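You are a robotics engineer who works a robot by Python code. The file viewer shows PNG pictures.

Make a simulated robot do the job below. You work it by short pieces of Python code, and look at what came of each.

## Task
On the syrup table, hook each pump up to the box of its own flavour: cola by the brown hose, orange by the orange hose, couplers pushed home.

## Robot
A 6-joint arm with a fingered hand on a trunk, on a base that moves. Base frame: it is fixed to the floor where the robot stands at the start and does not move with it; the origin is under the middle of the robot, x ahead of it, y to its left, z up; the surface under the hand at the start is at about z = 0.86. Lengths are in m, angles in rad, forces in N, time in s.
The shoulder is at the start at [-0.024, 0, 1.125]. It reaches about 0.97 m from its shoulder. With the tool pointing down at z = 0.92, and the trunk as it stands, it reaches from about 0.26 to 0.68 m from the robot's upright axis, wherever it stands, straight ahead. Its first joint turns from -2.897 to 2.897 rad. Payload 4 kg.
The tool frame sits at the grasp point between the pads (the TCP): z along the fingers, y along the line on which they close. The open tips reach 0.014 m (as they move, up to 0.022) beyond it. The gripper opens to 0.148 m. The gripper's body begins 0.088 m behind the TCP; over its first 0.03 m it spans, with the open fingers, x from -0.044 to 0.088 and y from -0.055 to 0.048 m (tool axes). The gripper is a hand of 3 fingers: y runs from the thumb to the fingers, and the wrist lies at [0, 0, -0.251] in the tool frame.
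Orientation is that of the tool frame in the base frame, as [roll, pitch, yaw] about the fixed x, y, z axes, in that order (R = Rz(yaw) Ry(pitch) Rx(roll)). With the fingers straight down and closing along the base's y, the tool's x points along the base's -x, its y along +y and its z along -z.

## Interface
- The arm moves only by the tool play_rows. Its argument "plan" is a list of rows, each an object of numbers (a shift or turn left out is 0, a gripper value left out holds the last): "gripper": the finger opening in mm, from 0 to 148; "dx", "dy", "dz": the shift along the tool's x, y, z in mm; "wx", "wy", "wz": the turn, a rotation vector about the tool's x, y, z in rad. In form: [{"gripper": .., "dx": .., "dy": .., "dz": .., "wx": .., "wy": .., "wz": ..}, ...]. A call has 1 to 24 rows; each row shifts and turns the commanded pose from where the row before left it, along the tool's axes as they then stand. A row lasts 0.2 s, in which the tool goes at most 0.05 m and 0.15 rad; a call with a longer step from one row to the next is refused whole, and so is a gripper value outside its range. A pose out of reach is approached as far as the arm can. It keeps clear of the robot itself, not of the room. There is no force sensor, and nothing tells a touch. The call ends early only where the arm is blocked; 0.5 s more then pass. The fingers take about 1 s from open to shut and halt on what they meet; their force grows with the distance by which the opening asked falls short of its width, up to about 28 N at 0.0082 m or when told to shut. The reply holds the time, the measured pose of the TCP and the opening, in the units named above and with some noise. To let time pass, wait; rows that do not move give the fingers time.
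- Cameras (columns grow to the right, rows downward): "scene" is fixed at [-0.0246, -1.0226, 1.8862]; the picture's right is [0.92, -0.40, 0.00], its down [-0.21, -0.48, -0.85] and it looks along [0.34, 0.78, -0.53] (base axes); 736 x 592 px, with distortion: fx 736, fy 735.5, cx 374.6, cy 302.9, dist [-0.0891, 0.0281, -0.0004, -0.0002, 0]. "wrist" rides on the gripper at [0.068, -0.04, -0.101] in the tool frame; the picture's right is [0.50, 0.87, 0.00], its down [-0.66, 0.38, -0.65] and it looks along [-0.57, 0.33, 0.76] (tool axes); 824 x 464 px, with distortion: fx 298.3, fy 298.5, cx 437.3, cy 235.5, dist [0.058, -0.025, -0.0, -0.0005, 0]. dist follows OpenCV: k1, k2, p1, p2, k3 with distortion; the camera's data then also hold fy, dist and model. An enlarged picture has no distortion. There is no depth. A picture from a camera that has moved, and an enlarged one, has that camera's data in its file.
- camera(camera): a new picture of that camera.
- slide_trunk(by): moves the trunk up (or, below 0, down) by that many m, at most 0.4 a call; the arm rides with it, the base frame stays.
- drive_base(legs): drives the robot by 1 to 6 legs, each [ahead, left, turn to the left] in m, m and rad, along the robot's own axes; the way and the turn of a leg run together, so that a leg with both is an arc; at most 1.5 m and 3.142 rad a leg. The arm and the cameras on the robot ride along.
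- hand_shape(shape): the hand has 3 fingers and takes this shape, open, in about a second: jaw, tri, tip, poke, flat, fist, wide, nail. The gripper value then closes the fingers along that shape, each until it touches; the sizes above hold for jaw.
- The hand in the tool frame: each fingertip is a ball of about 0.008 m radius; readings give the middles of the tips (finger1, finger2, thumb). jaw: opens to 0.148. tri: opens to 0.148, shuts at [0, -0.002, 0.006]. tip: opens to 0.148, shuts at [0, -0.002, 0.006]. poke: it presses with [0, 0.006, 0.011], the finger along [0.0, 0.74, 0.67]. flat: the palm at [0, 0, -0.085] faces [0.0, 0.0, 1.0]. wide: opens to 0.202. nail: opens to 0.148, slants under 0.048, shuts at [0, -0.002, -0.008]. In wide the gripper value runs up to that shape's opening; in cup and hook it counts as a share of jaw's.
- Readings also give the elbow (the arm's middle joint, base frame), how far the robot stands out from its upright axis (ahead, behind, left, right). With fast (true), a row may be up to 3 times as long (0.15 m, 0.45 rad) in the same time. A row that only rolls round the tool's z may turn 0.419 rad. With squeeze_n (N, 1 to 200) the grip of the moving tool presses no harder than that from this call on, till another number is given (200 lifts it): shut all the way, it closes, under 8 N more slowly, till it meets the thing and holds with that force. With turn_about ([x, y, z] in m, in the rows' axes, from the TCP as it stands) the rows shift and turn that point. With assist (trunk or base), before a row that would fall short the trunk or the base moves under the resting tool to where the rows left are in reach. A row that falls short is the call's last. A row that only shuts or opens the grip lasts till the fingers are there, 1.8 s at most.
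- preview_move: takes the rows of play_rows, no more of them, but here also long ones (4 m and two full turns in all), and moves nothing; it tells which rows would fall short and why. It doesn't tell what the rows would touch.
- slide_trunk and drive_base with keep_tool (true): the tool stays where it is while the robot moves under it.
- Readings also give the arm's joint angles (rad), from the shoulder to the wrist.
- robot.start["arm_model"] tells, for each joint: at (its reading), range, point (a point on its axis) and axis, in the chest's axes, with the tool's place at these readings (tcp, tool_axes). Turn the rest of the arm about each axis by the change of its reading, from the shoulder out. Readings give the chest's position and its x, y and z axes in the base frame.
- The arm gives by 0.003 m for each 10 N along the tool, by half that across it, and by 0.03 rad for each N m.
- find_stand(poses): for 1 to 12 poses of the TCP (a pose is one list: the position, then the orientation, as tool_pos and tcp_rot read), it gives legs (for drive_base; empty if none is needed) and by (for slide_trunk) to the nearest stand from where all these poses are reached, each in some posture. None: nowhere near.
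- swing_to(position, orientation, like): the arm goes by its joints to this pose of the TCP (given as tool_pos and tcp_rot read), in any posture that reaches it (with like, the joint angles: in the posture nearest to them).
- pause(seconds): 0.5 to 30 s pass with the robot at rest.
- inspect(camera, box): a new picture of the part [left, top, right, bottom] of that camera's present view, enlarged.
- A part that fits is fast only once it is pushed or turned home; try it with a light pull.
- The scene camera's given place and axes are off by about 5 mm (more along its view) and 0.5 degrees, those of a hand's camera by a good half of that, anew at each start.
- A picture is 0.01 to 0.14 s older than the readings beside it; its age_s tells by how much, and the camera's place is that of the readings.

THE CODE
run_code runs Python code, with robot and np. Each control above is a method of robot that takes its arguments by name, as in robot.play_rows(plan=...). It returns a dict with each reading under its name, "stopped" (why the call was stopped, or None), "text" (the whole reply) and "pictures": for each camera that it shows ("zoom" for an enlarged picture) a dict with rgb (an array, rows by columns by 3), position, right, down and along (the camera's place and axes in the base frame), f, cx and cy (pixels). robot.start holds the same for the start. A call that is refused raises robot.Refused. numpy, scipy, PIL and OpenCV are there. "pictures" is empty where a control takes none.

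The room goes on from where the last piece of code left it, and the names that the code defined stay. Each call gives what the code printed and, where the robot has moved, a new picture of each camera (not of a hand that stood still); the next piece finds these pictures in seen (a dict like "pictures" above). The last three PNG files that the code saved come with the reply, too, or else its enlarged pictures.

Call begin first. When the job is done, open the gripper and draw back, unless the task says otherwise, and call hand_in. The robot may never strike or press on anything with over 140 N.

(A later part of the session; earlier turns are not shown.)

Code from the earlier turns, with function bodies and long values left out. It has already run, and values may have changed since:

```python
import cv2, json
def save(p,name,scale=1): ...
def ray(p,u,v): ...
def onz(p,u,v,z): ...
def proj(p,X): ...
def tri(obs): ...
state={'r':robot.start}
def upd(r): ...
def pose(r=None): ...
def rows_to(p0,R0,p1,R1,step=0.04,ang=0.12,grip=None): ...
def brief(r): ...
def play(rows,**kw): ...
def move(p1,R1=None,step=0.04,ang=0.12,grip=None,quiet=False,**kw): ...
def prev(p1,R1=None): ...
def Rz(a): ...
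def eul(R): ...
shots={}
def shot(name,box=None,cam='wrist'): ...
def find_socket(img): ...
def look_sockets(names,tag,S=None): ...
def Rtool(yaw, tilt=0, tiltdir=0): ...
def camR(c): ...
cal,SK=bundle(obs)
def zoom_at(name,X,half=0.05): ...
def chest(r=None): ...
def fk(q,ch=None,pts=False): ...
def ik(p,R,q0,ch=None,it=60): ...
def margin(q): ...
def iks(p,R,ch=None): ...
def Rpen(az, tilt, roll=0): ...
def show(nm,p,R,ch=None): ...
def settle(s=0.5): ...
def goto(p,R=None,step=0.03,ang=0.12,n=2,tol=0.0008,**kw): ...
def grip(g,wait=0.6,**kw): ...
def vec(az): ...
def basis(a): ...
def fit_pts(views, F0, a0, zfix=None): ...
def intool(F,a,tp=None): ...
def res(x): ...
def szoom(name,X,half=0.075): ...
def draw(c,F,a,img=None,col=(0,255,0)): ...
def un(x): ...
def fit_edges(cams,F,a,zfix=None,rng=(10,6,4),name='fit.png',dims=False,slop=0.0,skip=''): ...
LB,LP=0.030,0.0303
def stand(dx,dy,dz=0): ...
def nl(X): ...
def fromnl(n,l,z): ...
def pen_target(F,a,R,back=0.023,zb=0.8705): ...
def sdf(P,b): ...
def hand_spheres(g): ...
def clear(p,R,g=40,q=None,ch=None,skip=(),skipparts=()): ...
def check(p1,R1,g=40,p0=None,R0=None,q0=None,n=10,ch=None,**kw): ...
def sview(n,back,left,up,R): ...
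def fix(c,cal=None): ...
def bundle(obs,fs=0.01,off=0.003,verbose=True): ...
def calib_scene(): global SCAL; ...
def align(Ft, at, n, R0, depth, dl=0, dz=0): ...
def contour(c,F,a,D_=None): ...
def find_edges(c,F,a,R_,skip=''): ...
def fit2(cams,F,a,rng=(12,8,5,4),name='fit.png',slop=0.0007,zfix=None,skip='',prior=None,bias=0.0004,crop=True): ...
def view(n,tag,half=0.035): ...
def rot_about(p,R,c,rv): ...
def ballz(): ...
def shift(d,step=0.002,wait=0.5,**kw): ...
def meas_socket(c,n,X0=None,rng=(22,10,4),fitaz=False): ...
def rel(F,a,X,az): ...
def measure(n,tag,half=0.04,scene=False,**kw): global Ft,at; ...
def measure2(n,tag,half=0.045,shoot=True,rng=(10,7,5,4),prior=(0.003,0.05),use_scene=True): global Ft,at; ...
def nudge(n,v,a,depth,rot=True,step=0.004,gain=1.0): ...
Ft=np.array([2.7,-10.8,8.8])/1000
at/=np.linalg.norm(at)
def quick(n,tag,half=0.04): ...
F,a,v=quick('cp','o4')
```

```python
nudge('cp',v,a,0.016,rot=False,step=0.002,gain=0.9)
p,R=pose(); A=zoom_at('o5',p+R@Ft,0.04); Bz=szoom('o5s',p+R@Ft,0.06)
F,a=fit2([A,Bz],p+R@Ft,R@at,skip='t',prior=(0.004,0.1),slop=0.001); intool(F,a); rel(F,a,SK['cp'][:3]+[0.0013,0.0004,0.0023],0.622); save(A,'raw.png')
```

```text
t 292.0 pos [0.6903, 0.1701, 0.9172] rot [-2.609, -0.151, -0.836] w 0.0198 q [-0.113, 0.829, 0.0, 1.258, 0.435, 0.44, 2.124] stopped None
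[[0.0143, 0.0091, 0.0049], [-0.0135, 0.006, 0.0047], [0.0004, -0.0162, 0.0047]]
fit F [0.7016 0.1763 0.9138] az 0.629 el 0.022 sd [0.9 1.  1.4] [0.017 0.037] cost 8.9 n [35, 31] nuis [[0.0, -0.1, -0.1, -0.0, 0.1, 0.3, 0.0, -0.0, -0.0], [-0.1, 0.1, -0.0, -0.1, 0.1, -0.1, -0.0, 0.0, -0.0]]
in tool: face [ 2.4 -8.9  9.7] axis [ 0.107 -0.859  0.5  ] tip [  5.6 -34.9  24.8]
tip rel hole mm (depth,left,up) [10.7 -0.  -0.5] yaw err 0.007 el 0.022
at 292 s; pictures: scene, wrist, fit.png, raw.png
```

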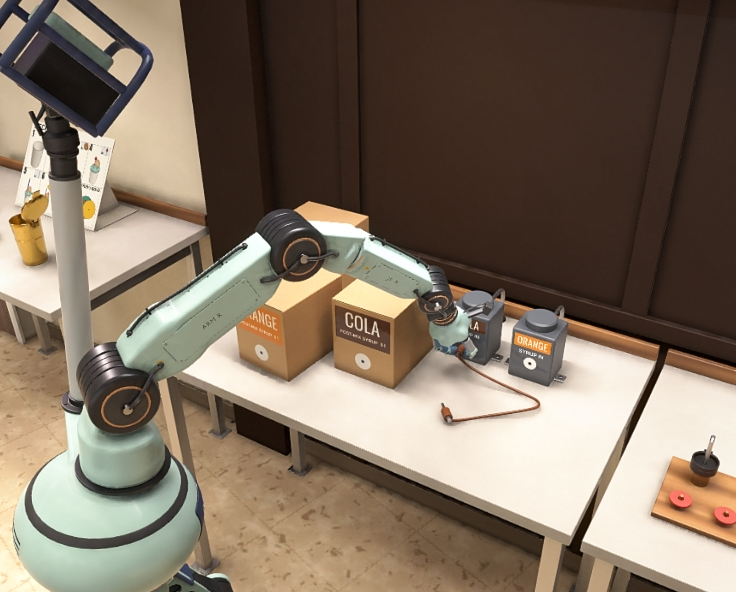

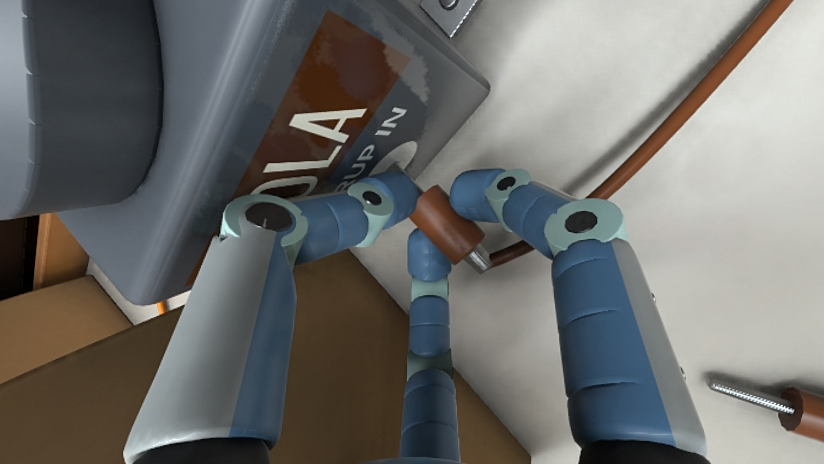

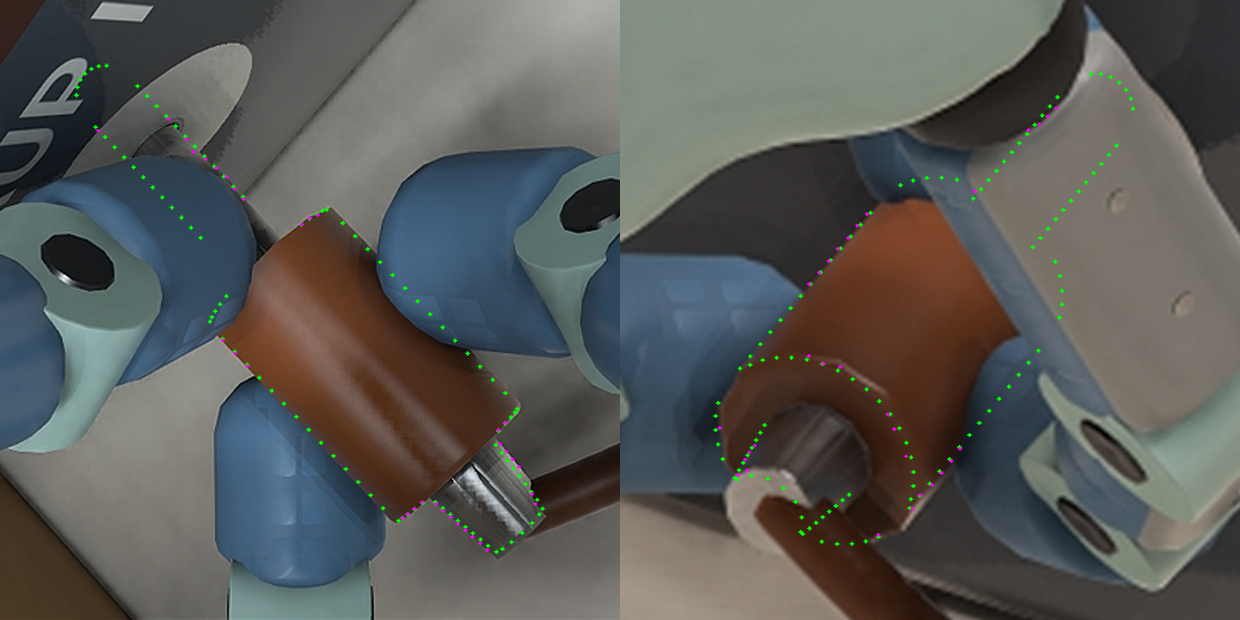

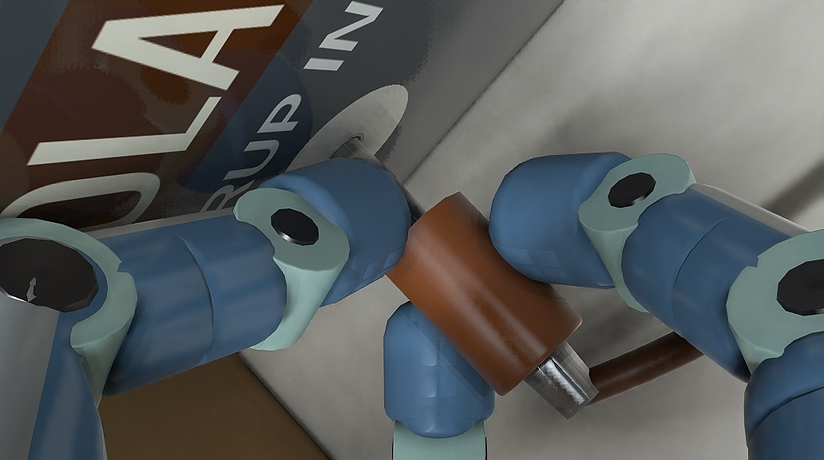

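```python
d=vec(SK['cp'][3]); l=vec(SK['cp'][3]+np.pi/2)
def path(pts,grips=None,**kw):
    # pts: list of (p,R) absolute, one row each
    p0,R0=pose(); rows=[]
    for i,(p1,R1) in enumerate(pts):
        rr=rows_to(p0,R0,p1,R1,0.045,0.14,None if grips is None else grips[i]); rows+=rr; p0,R0=p1,R1
    return play(rows,**kw)
shift(-d*0.001)
grip(24,0.6)
p,R=pose()
path([(p+[0,0,0.002]-d*0.0007,R),(p+[0,0,0.004]-d*0.002,R),(p+[0,0,0.007]-d*0.004,R),(p+[0,0,0.011]-d*0.007,R),(p+[0,0,0.016]-d*0.011,R),(p+[0,0,0.022]-d*0.016,R)],[25,26,28,30,32,34]); settle()
A=zoom_at('o6',SK['cp'][:3]-d*0.025,0.045); Bz=szoom('o6s',SK['cp'][:3]-d*0.025,0.06)
```

```text
grip 24 w 0.0233 [[15.8, 10.3, 5.9], [-17.4, 7.3, 5.2], [-0.6, -16.6, 4.2]]
at 296 s; pictures: scene, wrist, 515_zoom.png, 516_zoom.png
```

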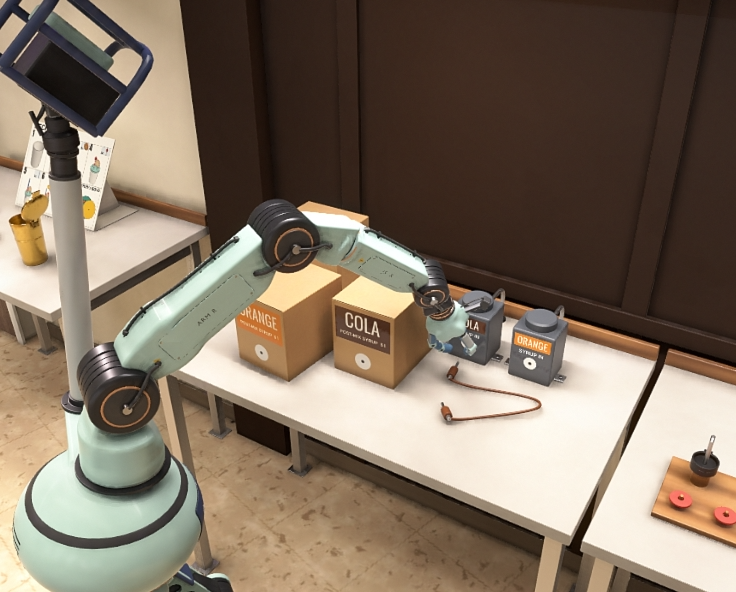

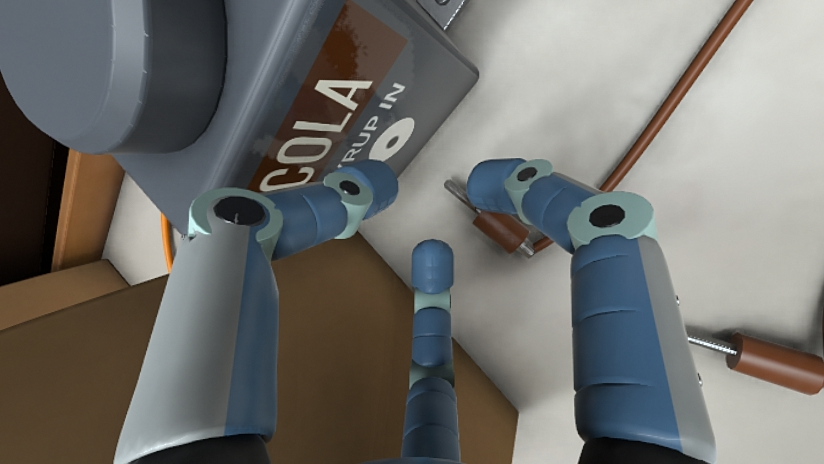

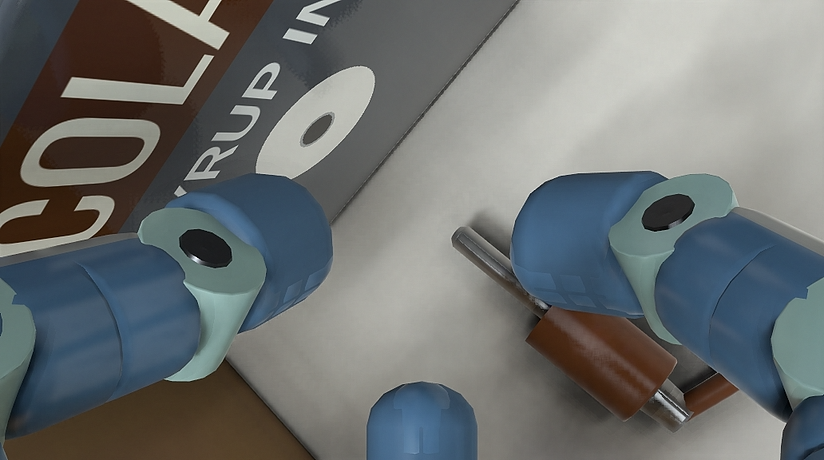

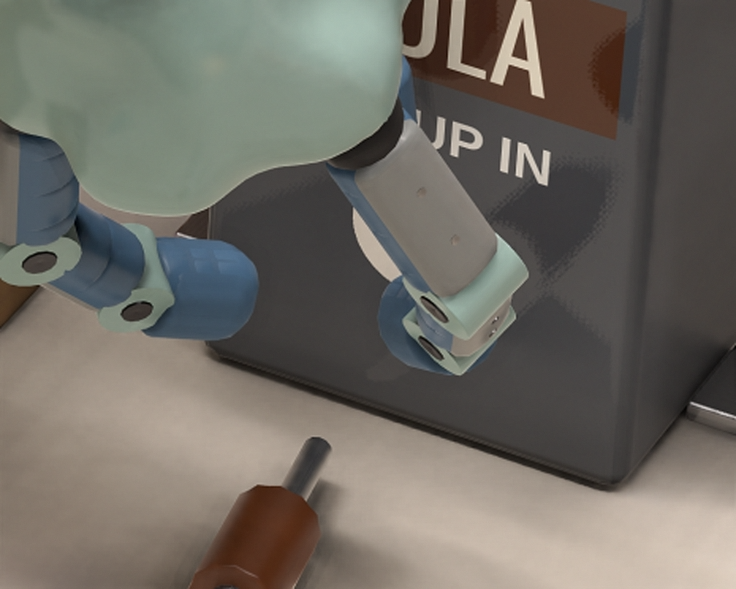

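```python
Rg=Rpen(0.8,0.8)
pp=fromnl(0.61,-0.275,0.925)
print(check(pp,Rg,34)); move(pp,Rg,ang=0.08); settle()
A0,B0=fix(shots['o6']),fix(shots['o6s'])
F,a=fit_pts([(A0,dict(tip=(466,240),back=(652,385),fer=(680,420))),(B0,dict(tip=(317,448),face=(283,513)))],fromnl(0.65,-0.26,0.87),vec(0.8),zfix=0.8703)
A=zoom_at('p1',F,0.045); Bs=szoom('p1s',F,0.06)
F,a=fit2([A,B0],F,a,zfix=0.8703,name='fit0.png',slop=0.001); print(nl(F))
```

```text
{'clear': (0.017, 'cp', 'dist'), 'margin': 1.02, 'jump': 0.12, 'err': 0.0, 'q': array([0.08, 0.77, 0.  , 1.49, 1.33, 0.61, 1.17])}
t 297.6 pos [0.6569, 0.1244, 0.9249] rot [-2.344, 0.004, -0.771] w 0.0353 q [0.075, 0.775, 0.0, 1.484, 1.328, 0.611, 1.178] stopped None
fit F [0.6699 0.1585 0.8705] az 0.764 el -0.009 sd [0.8 1.  0.5] [0.004 0.007] cost 10.1 n [69, 44] nuis [[-0.1, -0.3, 0.5, 0.1, -0.3, 0.4, 0.1, 0.1, 0.3], [0.1, 0.4, 0.4, -0.2, -0.1, 0.0, -0.0, -0.1, -0.2]]
[ 0.64  -0.254  0.871]
at 298 s; pictures: scene, wrist, fit0.png
```

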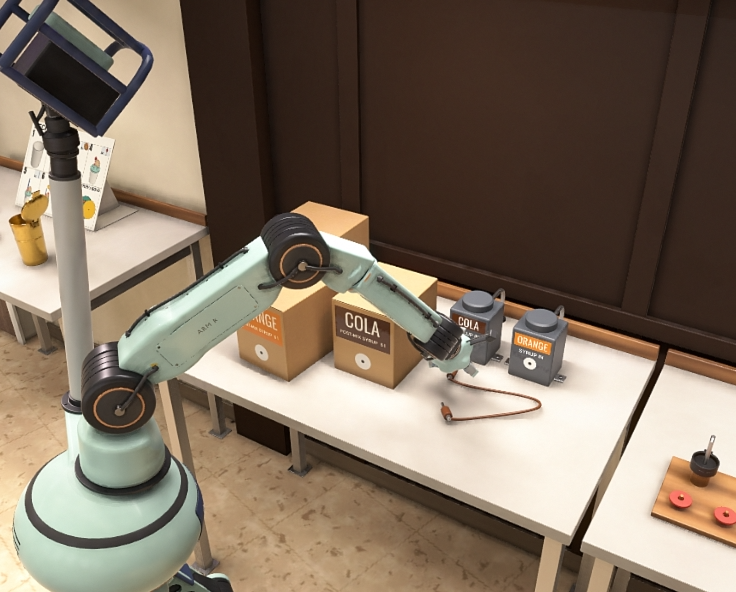

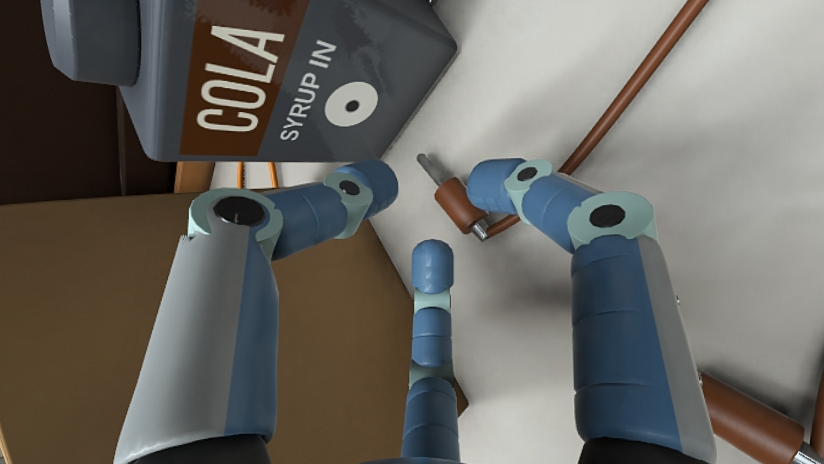

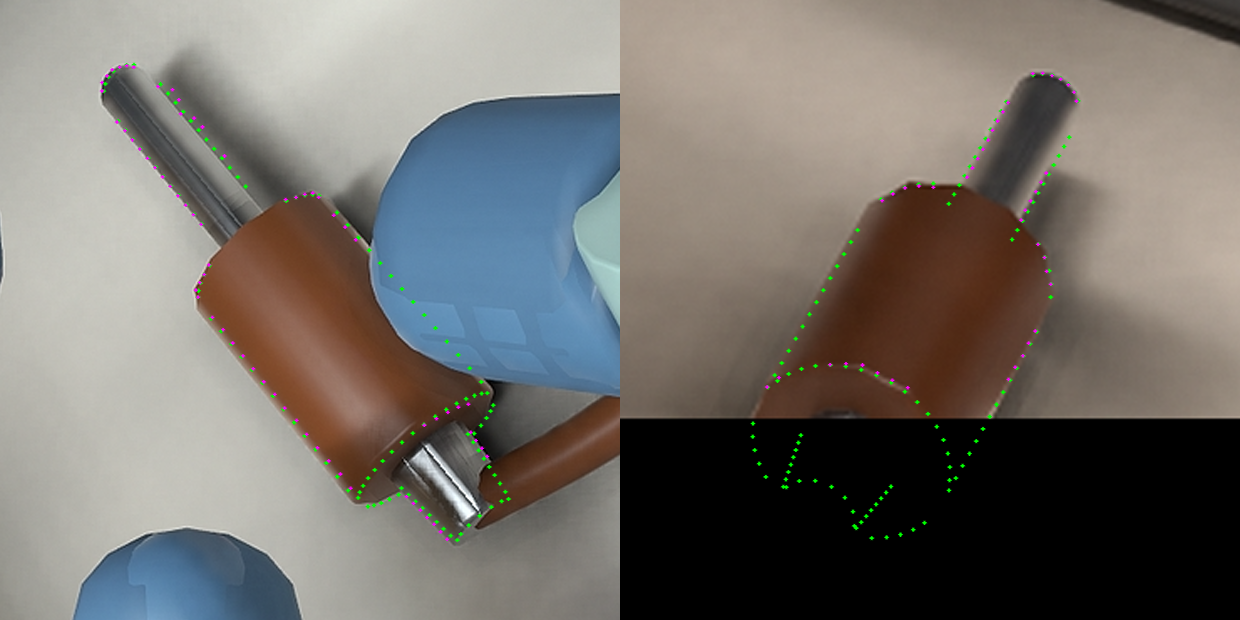

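```python
Fc=F.copy(); azc=np.arctan2(a[1],a[0]); ac=vec(azc); Rg=Rpen(azc,0.84)
tg=pen_target(Fc,ac,Rg,back=0.025,zb=0.871)
goto(tg+[0,0,0.018],Rg,step=0.01,n=1)
goto(tg,Rg,step=0.005,n=0); print(ballz(),state['r']['fingertips'])
def inhand(tag,F0,a0,rng=(20,14,8,5,4),prior=(0.004,0.15),scene=False,**kw):
    A=zoom_at(tag,F0-a0*0.005,0.04); cams=[A]
    if scene: cams.append(szoom(tag+'s',F0,0.06))
    F,a=fit2(cams,F0,a0,rng=rng,prior=prior,**kw); Ft,at=intool(F,a)
    up=np.cross(at,[1,0,0]); up=up/np.linalg.norm(up)*-np.sign(up[1]); rt=np.cross(at,up)
    for nm,f in zip(['f1','f2','th'],state['r']['fingertips']):
        e=np.array(f)-Ft; print(' ',nm,'along %.1f up %.1f right %.1f'%(1000*e@at,1000*e@up,1000*e@rt))
    print('  tilt',round(float(np.arcsin(at[2])),3))
    return F,a,Ft,at
F,a,Ft,at=inhand('p2',Fc,ac)
```

```text
t 301.1 pos [0.6534, 0.1429, 0.9014] rot [-2.298, 0.003, -0.807] w 0.0353 q [0.045, 0.806, 0.0, 1.539, 1.566, 0.578, 0.976] stopped None
t 302.7 pos [0.6528, 0.143, 0.8816] rot [-2.3, 0.001, -0.807] w 0.035 q [0.045, 0.841, 0.0, 1.532, 1.609, 0.574, 0.923] stopped None
[0.8692 0.8686 0.8955] [[0.0212, 0.0113, 0.0059], [-0.0216, 0.0121, 0.006], [-0.0004, -0.0244, 0.0064]]
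fit F [0.665  0.1601 0.8773] az 0.88 el 0.237 sd [0.7 1.  1.1] [0.012 0.02 ] cost 14.1 n [53] nuis [[-0.1, 0.0, 0.2, -0.0, 0.1, 0.1, 0.0, 0.1, 0.1]]
in tool: face [ -3.9 -10.5  18.3] axis [-0.113 -0.818  0.563] tip [ -7.3 -35.3  35.3]
  f1 along -27.6 up -2.2 right 22.1
  f2 along -23.4 up -2.7 right -20.5
  th along 4.3 up 17.6 right 4.0
  tilt 0.598
at 303 s; pictures: scene, wrist, fit.png
```

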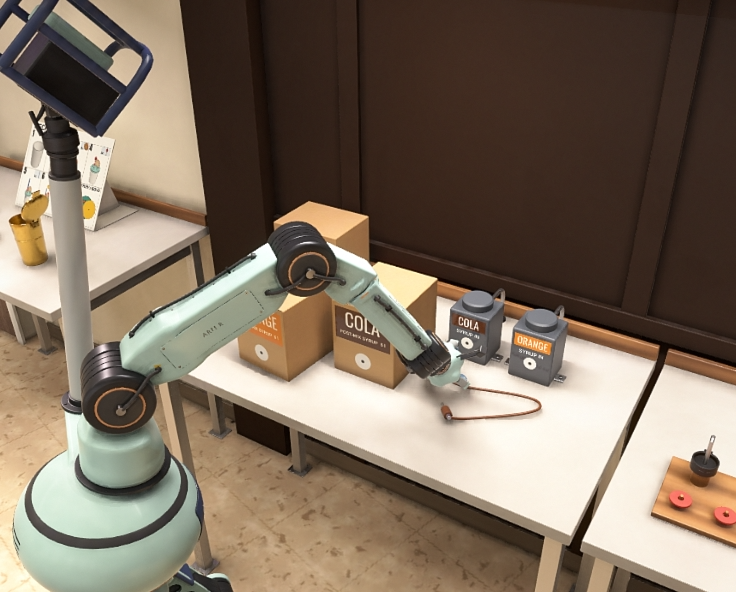

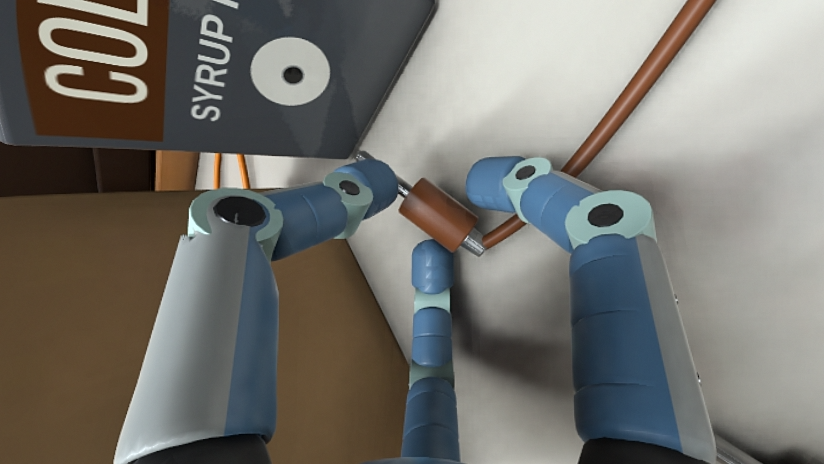

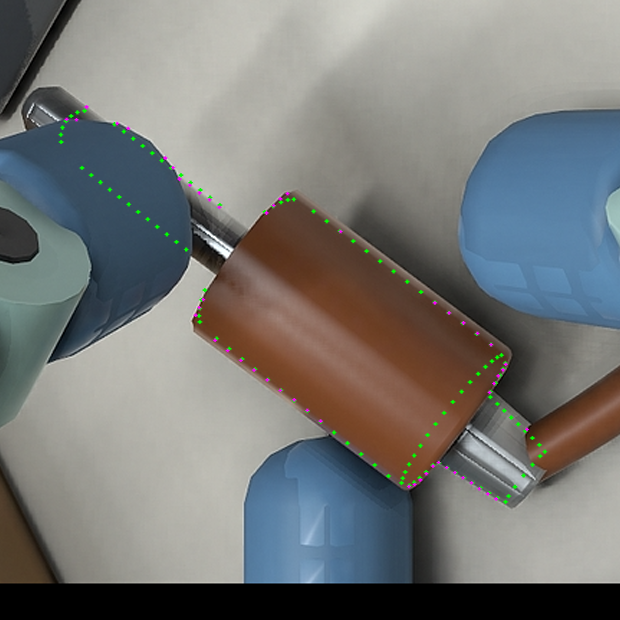

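```python
shift(np.array([0,0,0.005])+ac*0.004); print(ballz())
A=zoom_at('p3',Fc,0.04)
grip(10,0.5,squeeze_n=10)
r=shift([0,0,0.012],step=0.004); print(r['fingertips'])
p,R=pose()
pp,RR=fromnl(0.61,-0.30,0.897),Rpen(1.6,0.8)
print(check(pp,RR,14))
A=zoom_at('p4',Fc+[0,0,0.012],0.04)
```

```text
[0.8719 0.8733 0.9003]
grip 10 w 0.0188 [[13.2, 3.4, 3.8], [-13.9, 3.9, 4.1], [0.5, -8.6, 0.5]]
[[0.0132, 0.0034, 0.0038], [-0.0139, 0.0039, 0.0041], [0.0005, -0.0086, 0.0005]]
{'clear': (0.02, 'table', 'tip'), 'margin': 0.13, 'jump': 0.3, 'err': 0.0176, 'q': array([0.16, 1.43, 0.  , 0.17, 0.79, 1.6 , 1.32])}
at 309 s; pictures: scene, wrist, 536_zoom.png, 542_zoom.png
```

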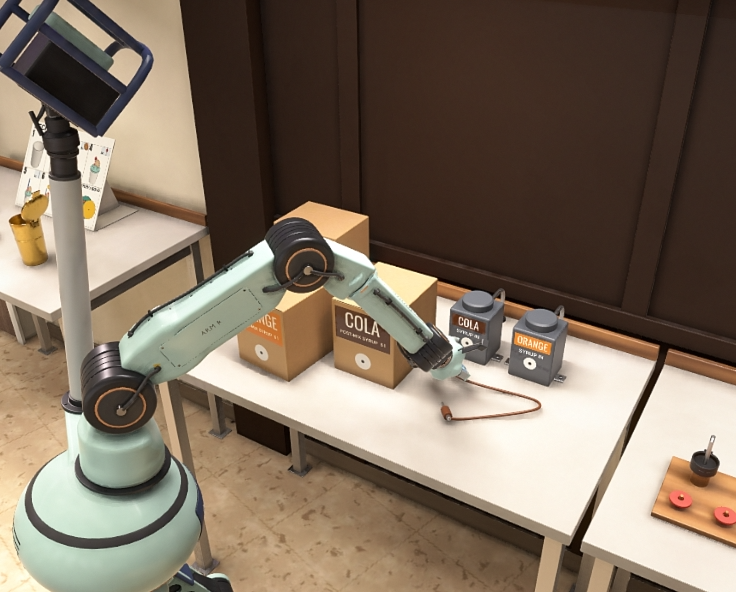

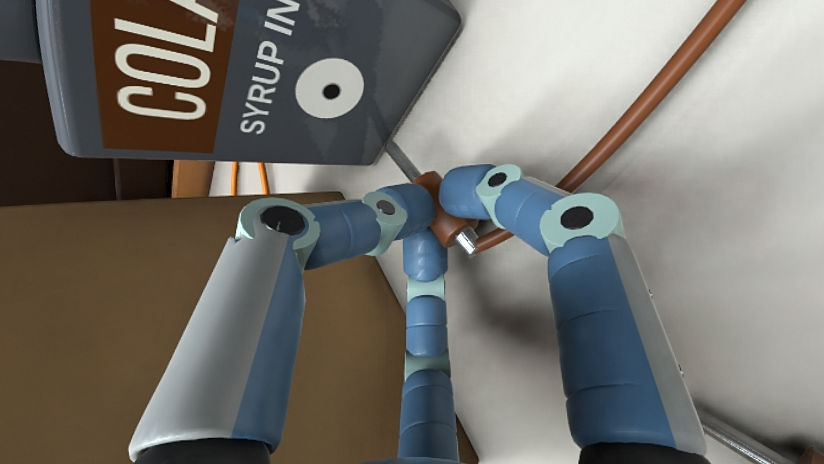

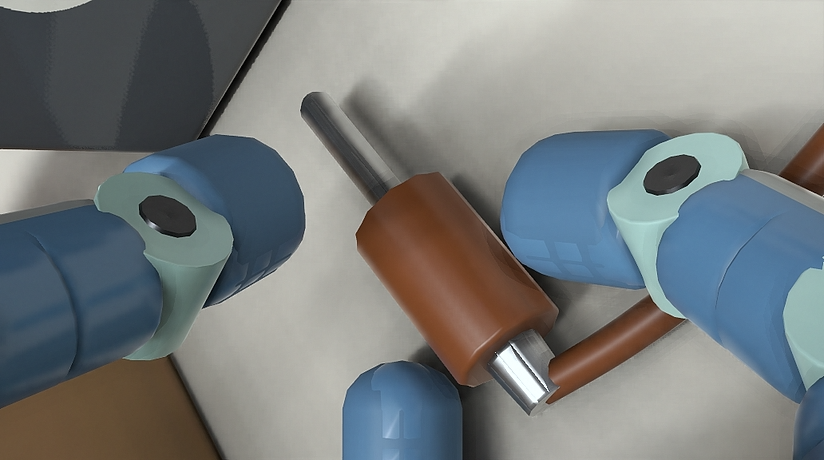

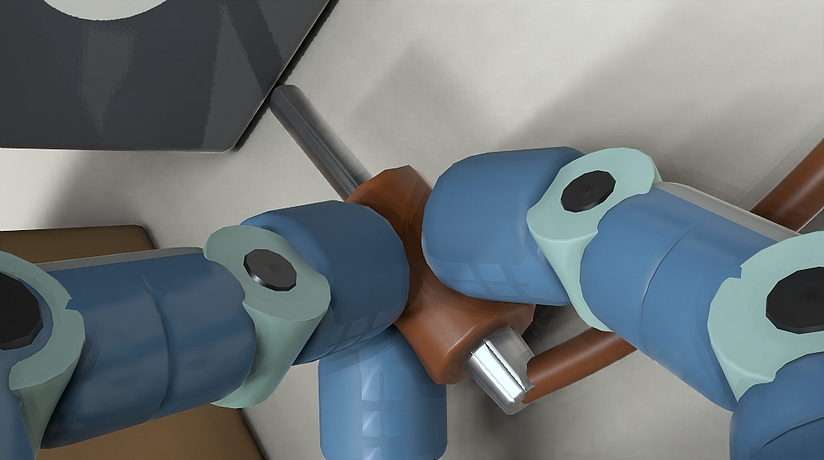

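```python
p,R=pose()
F,a=fit_pts([(A,dict(tip=(288,102),back=(487,340),fer=(517,395)))],Fc+[0,0,0.012],ac); 
F,a,Ft,at=inhand('p5',F,a,rng=(12,8,5,4),prior=(0.006,0.2),scene=True,slop=0.001)
pp,RR=align(Ft,at,'cp',Rpen(0.62,0.85,-0.15),-0.012)
p0,R0=pose();q0=state['r']['joint angles']
for dd in [-0.012,0.03]:
    p1,R1=align(Ft,at,'cp',Rpen(0.62,0.85,-0.15),dd); c=check(p1,R1,14,p0,R0,q0); print(c); p0,R0,q0=p1,R1,c['q']
```

```text
fit F [0.6735 0.1607 0.8891] az 0.733 el 0.056 sd [1.  1.4 1.4] [0.008 0.011] cost 3.4 n [48, 0] nuis [[-0.0, -0.1, 0.1, -0.2, 0.0, 0.5, 0.0, -0.0, 0.0], [0.0, 0.0, 0.0, 0.0, 0.0, 0.0, 0.0, 0.0, 0.0]]
in tool: face [ 1.6 -8.6 21.1] axis [ 0.03  -0.705  0.708] tip [  2.5 -30.   42.5]
  f1 along -20.4 up 3.7 right 12.2
  f2 along -21.3 up 3.1 right -14.9
  th along -14.6 up 14.5 right -0.6
  tilt 0.787
{'clear': (0.022, 'table', 'tip'), 'margin': 0.96, 'jump': 0.03, 'err': 0.0, 'q': array([-0.05,  0.72,  0.  ,  1.61,  1.74,  0.32,  0.84])}
{'clear': (0.001, 'cp', 'dist'), 'margin': 0.97, 'jump': 0.03, 'err': 0.0, 'q': array([-0.08,  0.8 ,  0.  ,  1.44,  1.49,  0.29,  1.13])}
at 309 s; pictures: fit.png
```

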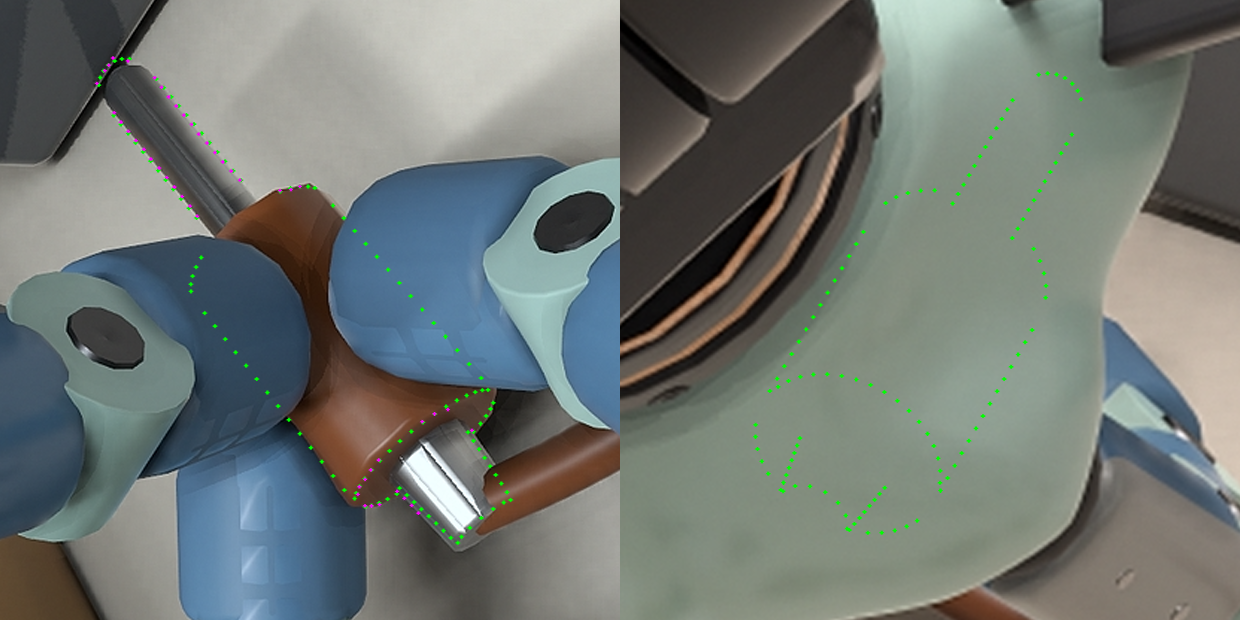

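```python
pp,RR=align(Ft,at,'cp',Rpen(0.62,0.85,-0.15),-0.016)
move(pp+[0.001,0,0.002],RR,step=0.006,ang=0.04); r=settle(); print(r['fingertips'])
F,a,v=measure2('cp','q1',use_scene=True,rng=(14,10,7,5,4))
```

```text
t 310.2 pos [0.6609, 0.15, 0.9232] rot [-2.367, -0.152, -0.908] w 0.0171 q [-0.042, 0.716, 0.0, 1.609, 1.707, 0.325, 0.866] stopped None
[[0.0132, 0.0034, 0.0038], [-0.0138, 0.003, 0.0036], [-0.0002, -0.0079, 0.0019]]
socket [0.7163 0.1875 0.9149] az 0.622 d [ 0.3 -0.1  2.3] n 72 med 0.12
fit F [0.6792 0.1618 0.9117] az 0.635 el -0.033 sd [0.4 0.7 0.8] [0.005 0.009] cost 17.1 n [57, 25] nuis [[-0.1, -0.1, -0.2, -0.1, 0.0, 0.1, -0.2, 0.1, -0.1], [0.1, 0.1, 0.2, -0.1, 0.1, -0.1, 0.1, 0.0, 0.1]]
in tool: face [ 0.9 -9.  22. ] axis [ 0.022 -0.689  0.725] tip [  1.6 -29.8  43.9]
tip rel hole mm (depth,left,up) [-14.6   1.   -1.9] yaw err 0.013 el -0.033
at 311 s; pictures: scene, wrist, fit.png, view.png
```

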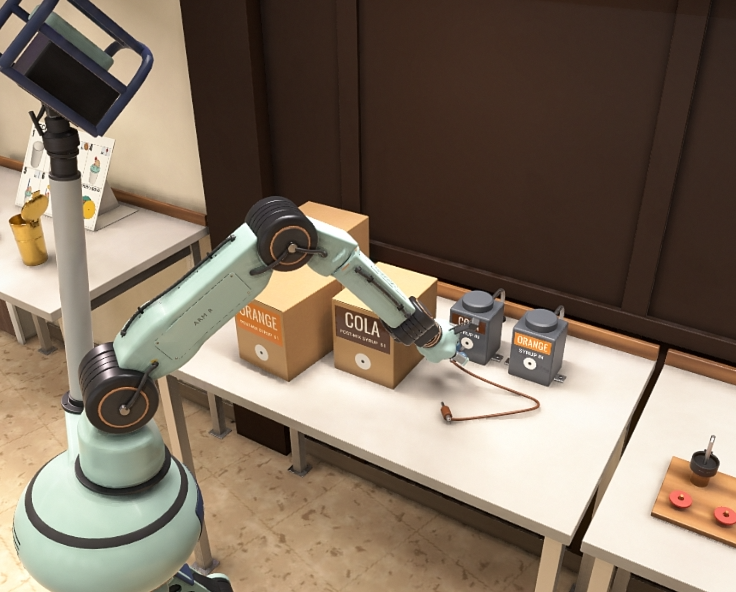

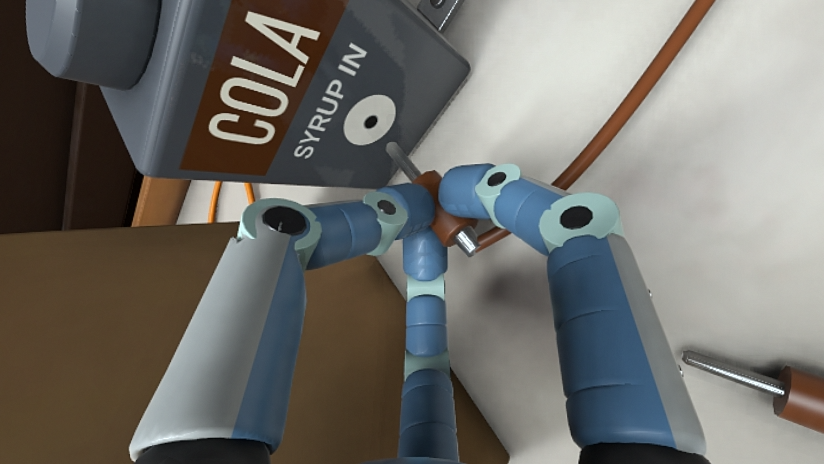

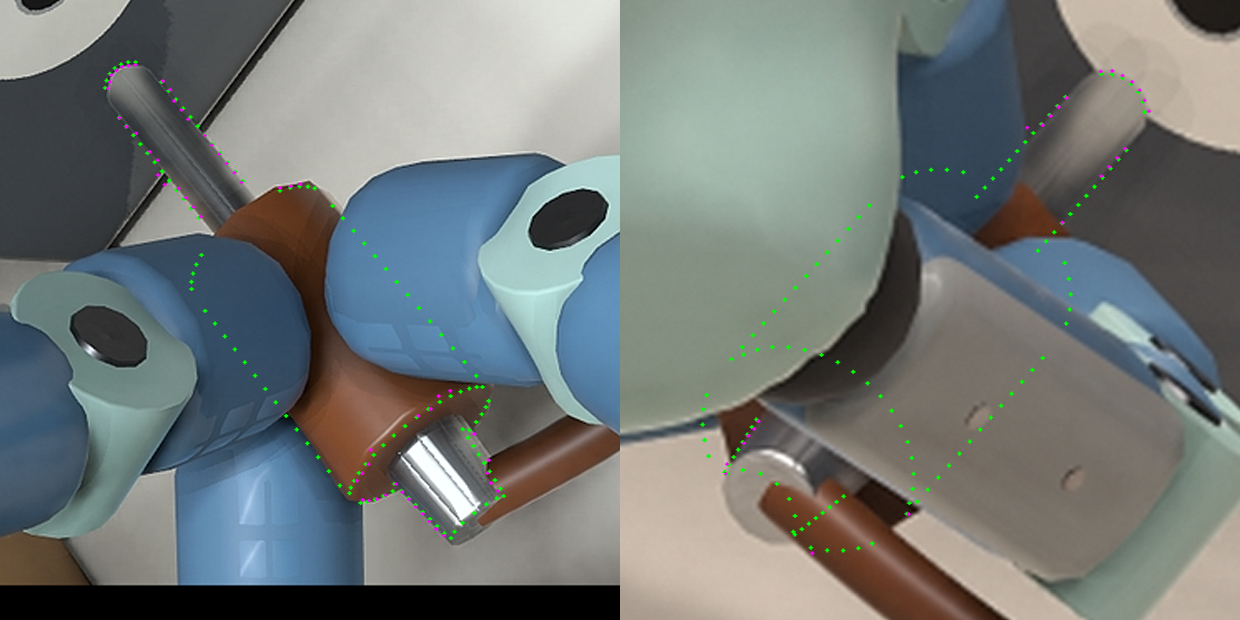

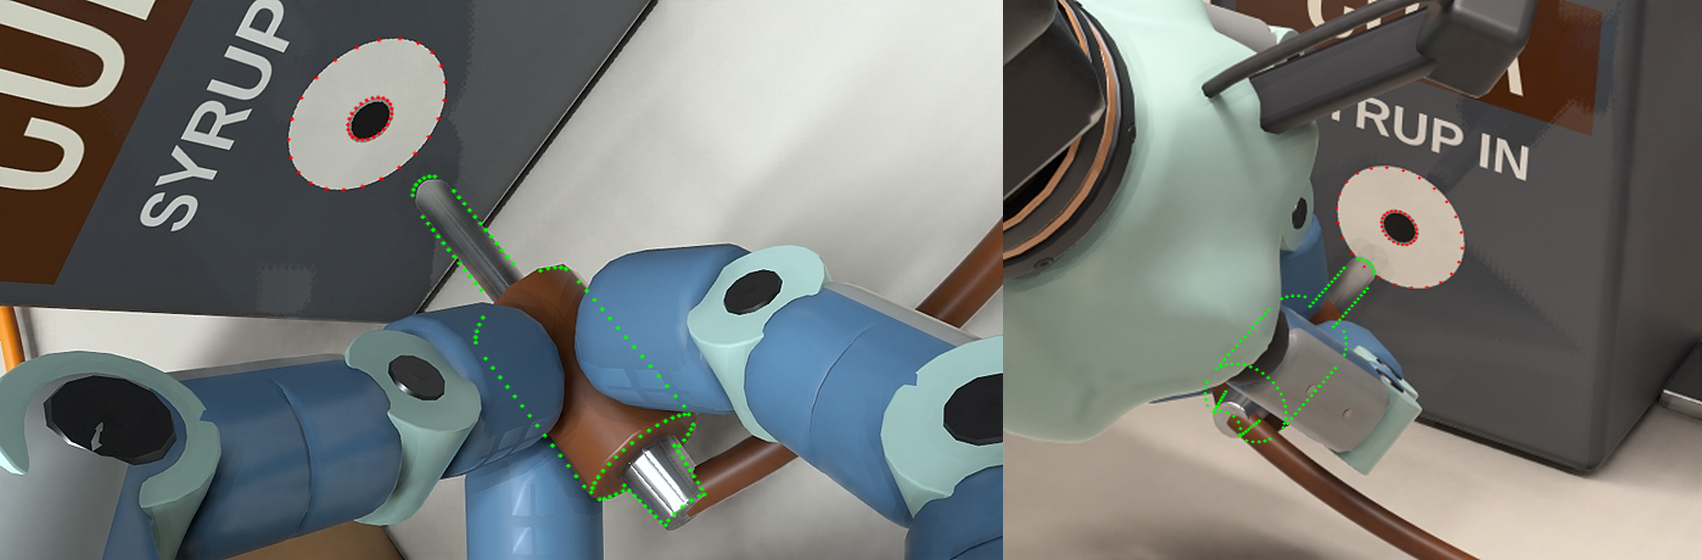

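```python
nudge('cp',v,a,-0.003)
F,a,v=quick('cp','q2')
if np.hypot(v[1],v[2])<0.003 and state['r']['gripper_width']>0.008:
    p,R=pose(); d=vec(SK['cp'][3]); l=vec(SK['cp'][3]+np.pi/2); c=-(l*v[1]+[0,0,v[2]])
    r=path([(p+c,R),(p+c,R)]+[(p+c+d*(s-v[0]),R) for s in np.linspace(0,0.014,6)]); r=settle(); brief(r); print(r['fingertips'])
    F,a,v=quick('cp','q3'); save(shots['q3'],'raw.png')
```

```text
t 312.2 pos [0.6716, 0.1569, 0.9244] rot [-2.328, -0.154, -0.929] w 0.0179 q [-0.051, 0.737, 0.0, 1.59, 1.829, 0.33, 0.77] stopped None
[[0.0132, 0.0034, 0.0038], [-0.0138, 0.003, 0.0036], [-0.0001, -0.0082, 0.0003]]
socket [0.7158 0.1868 0.9152] az 0.622 d [-0.2 -0.7  2.6] n 66 med 0.12
tip rel hole mm (depth,left,up) [-0.9 -0.4  1. ] yaw err -0.002 el 0.006
t 314.5 pos [0.6819, 0.1649, 0.9223] rot [-2.329, -0.151, -0.929] w 0.0185 q [-0.066, 0.761, 0.0, 1.538, 1.768, 0.312, 0.845] stopped None
[[0.0137, 0.0027, 0.0037], [-0.0131, 0.0042, 0.003], [0.0002, -0.0068, 0.0015]]
socket [0.7151 0.187  0.915 ] az 0.621 d [-0.9 -0.6  2.3] n 67 med 0.16
tip rel hole mm (depth,left,up) [12.6 -0.4 -0.9] yaw err -0.001 el 0.005
at 315 s; pictures: scene, wrist, view.png, raw.png
```

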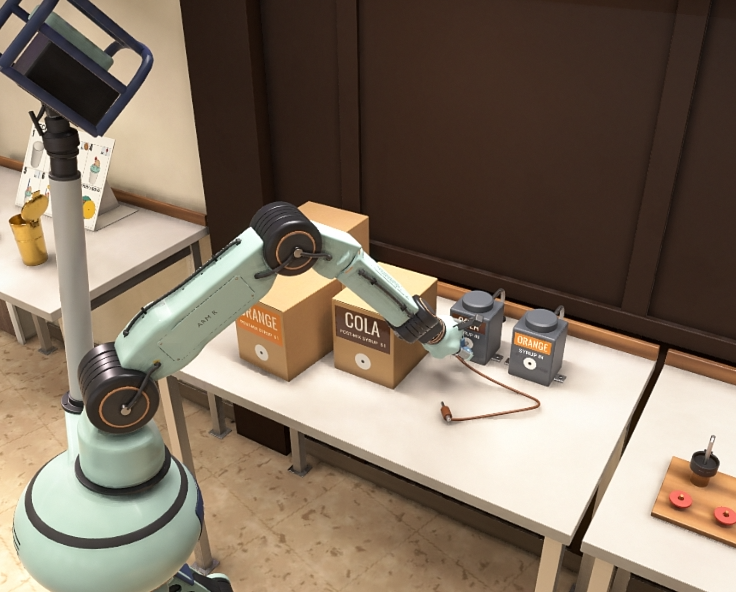

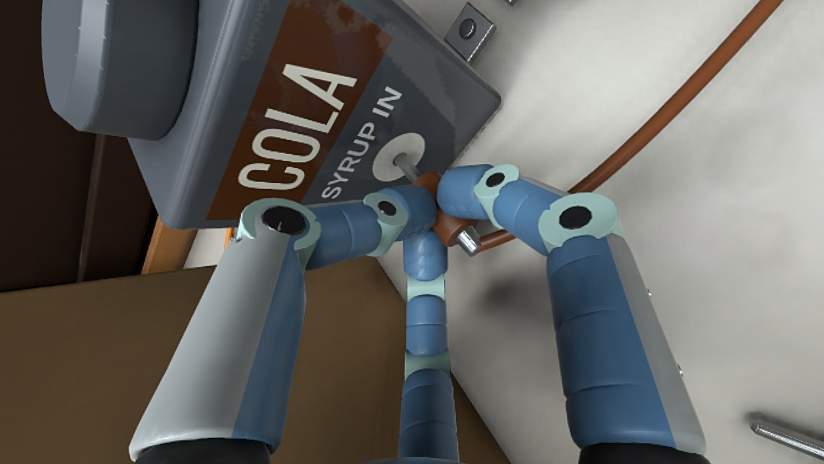

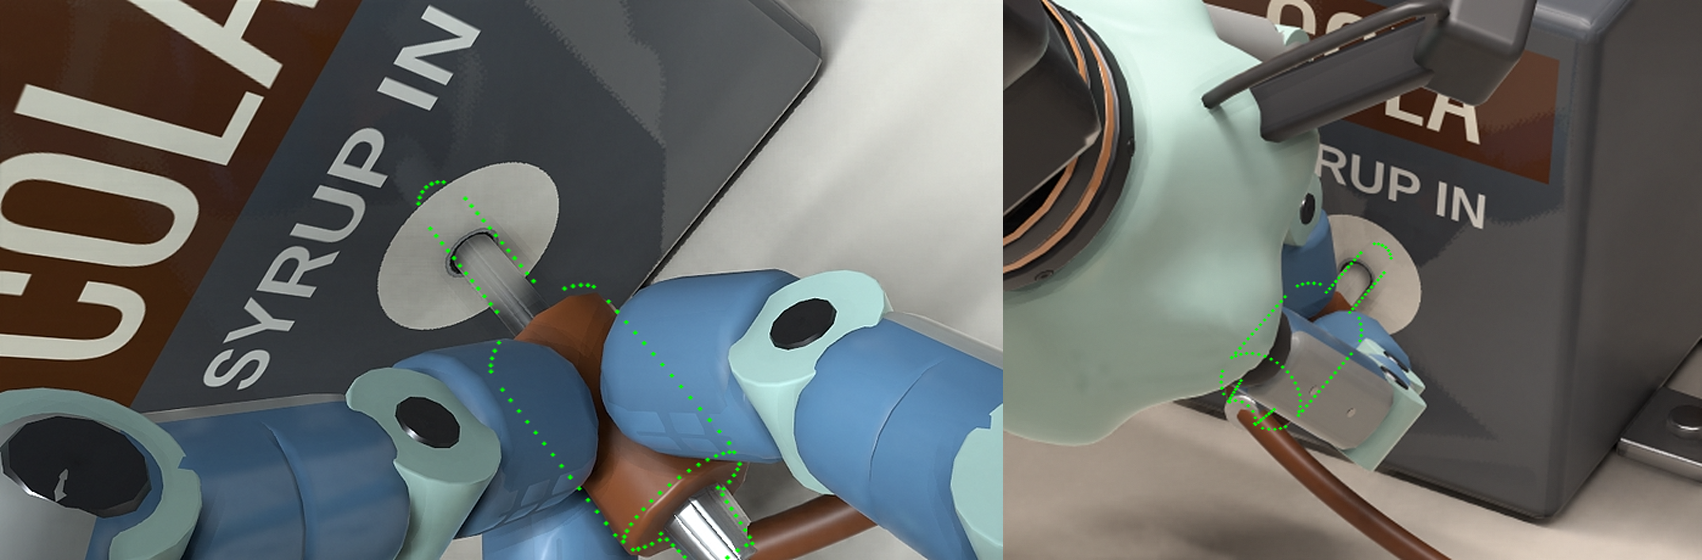

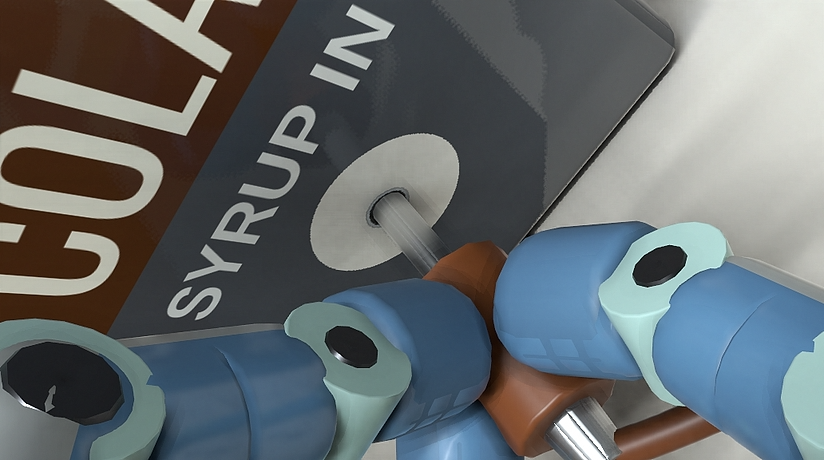

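```python
def depth_meas(n,tag,rng=(14,10,6,4)):
    global Ft,at
    p,R=pose(); F=p+R@Ft; a=R@at
    A=zoom_at(tag,F-a*0.004,0.042); X,az=meas_socket(A,n)
    # constrain the axis to pass through the hole: start from there
    dep=(F-X)@vec(az); F0=X+vec(az)*dep
    F,a=fit2([A],F0,a,rng=rng,skip='tp' if dep>-0.014 else 't',prior=(0.002,0.03)); Ft,at=intool(F,a)
    print('GAP face-wall mm %.1f'%(-1000*(F-X)@vec(az))); rel(F,a,X,az); save(A,'raw.png'); return -(F-X)@vec(az)
p,R=pose()
r=path([(p+d*s+[0,0,0.0003],R) for s in np.linspace(0.002,0.008,4)],squeeze_n=18); r=settle(); brief(r); print(r['fingertips'],(pose()[0]-p)@d)
gap=depth_meas('cp','q4')
```

```text
t 316.4 pos [0.6882, 0.1696, 0.9259] rot [-2.323, -0.153, -0.93] w 0.0113 q [-0.072, 0.771, 0.0, 1.506, 1.717, 0.305, 0.902] stopped None
[[0.0111, 0.0047, 0.0049], [-0.0098, -0.0001, 0.0036], [0.0002, -0.0105, 0.005]] 0.00785895423330965
socket [0.7165 0.1882 0.9143] az 0.624 d [0.4 0.6 1.6] n 43 med 0.06
fit F [0.7086 0.1822 0.9148] az 0.62 el 0.003 sd [1.  1.3 1.8] [0.026 0.029] cost 1.3 n [6] nuis [[0.2, 0.1, 0.1, -0.0, -0.0, 0.0, 0.0, 0.0, -0.0]]
in tool: face [ 0.4 -8.1 25.2] axis [ 0.021 -0.683  0.73 ] tip [  1.  -28.8  47.3]
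GAP face-wall mm 9.8
tip rel hole mm (depth,left,up) [20.5 -0.4  0.6] yaw err -0.004 el 0.003
at 316 s; pictures: scene, wrist, fit.png, raw.png
```

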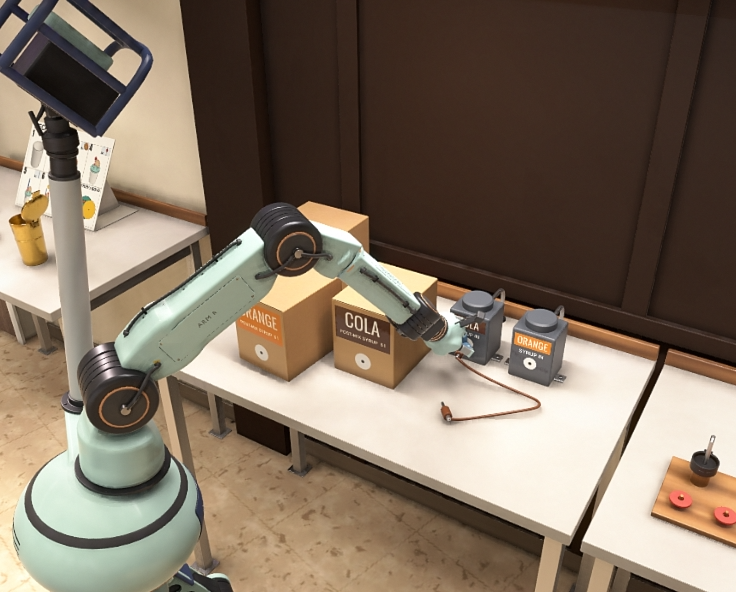

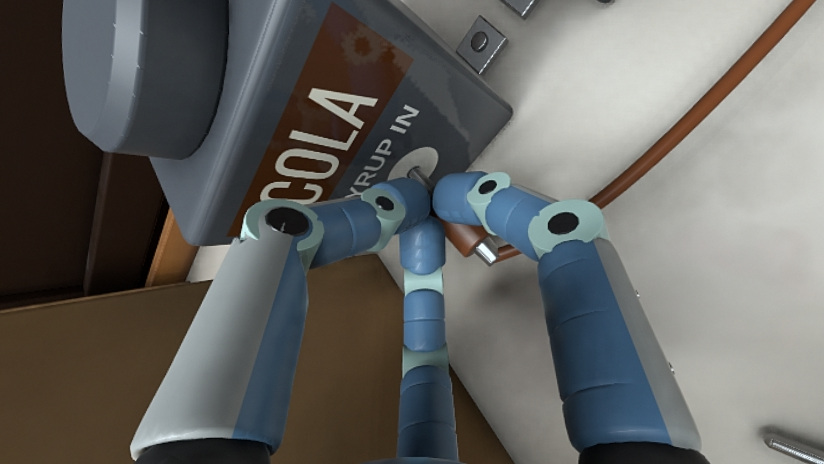

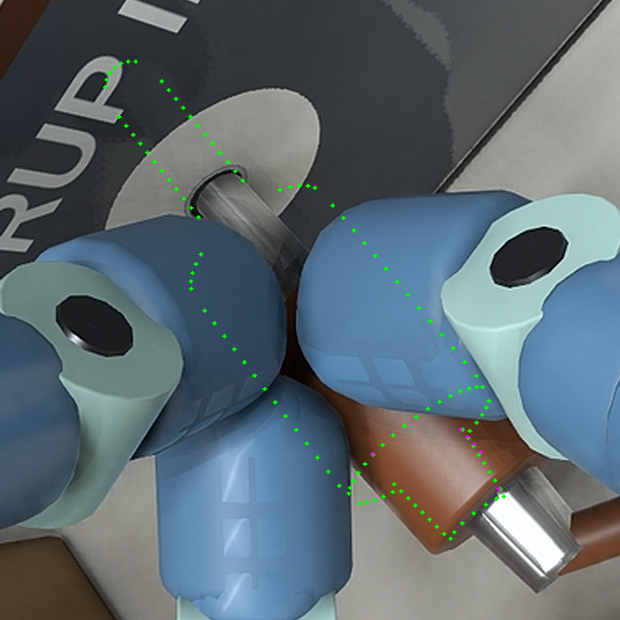

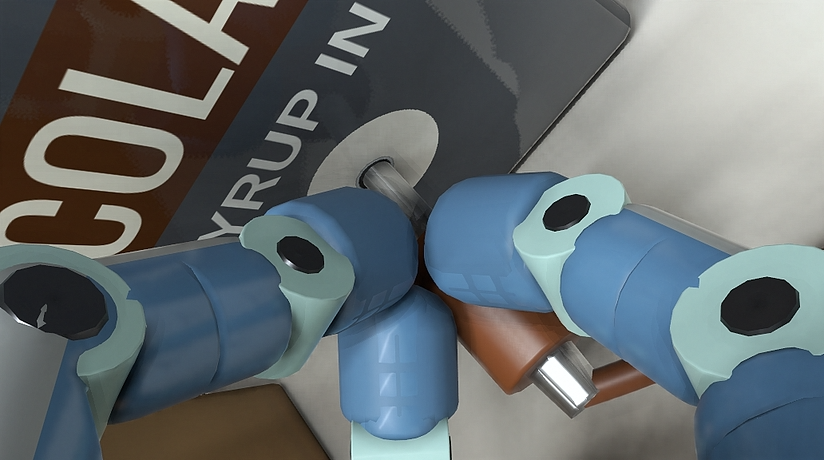

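```python
p,R=pose()
r=path([(p+[0,0,z],R) for z in (0.002,0.005,0.009,0.014,0.02)]+[(p+[0,0,0.025]-d*s,R) for s in (0.005,0.012,0.02)]); settle()
A=zoom_at('q5',SK['cp'][:3]-d*0.025,0.045); Bz=szoom('q5s',SK['cp'][:3]-d*0.025,0.06)
```

```text
at 319 s; pictures: scene, wrist, 572_zoom.png, 573_zoom.png
```

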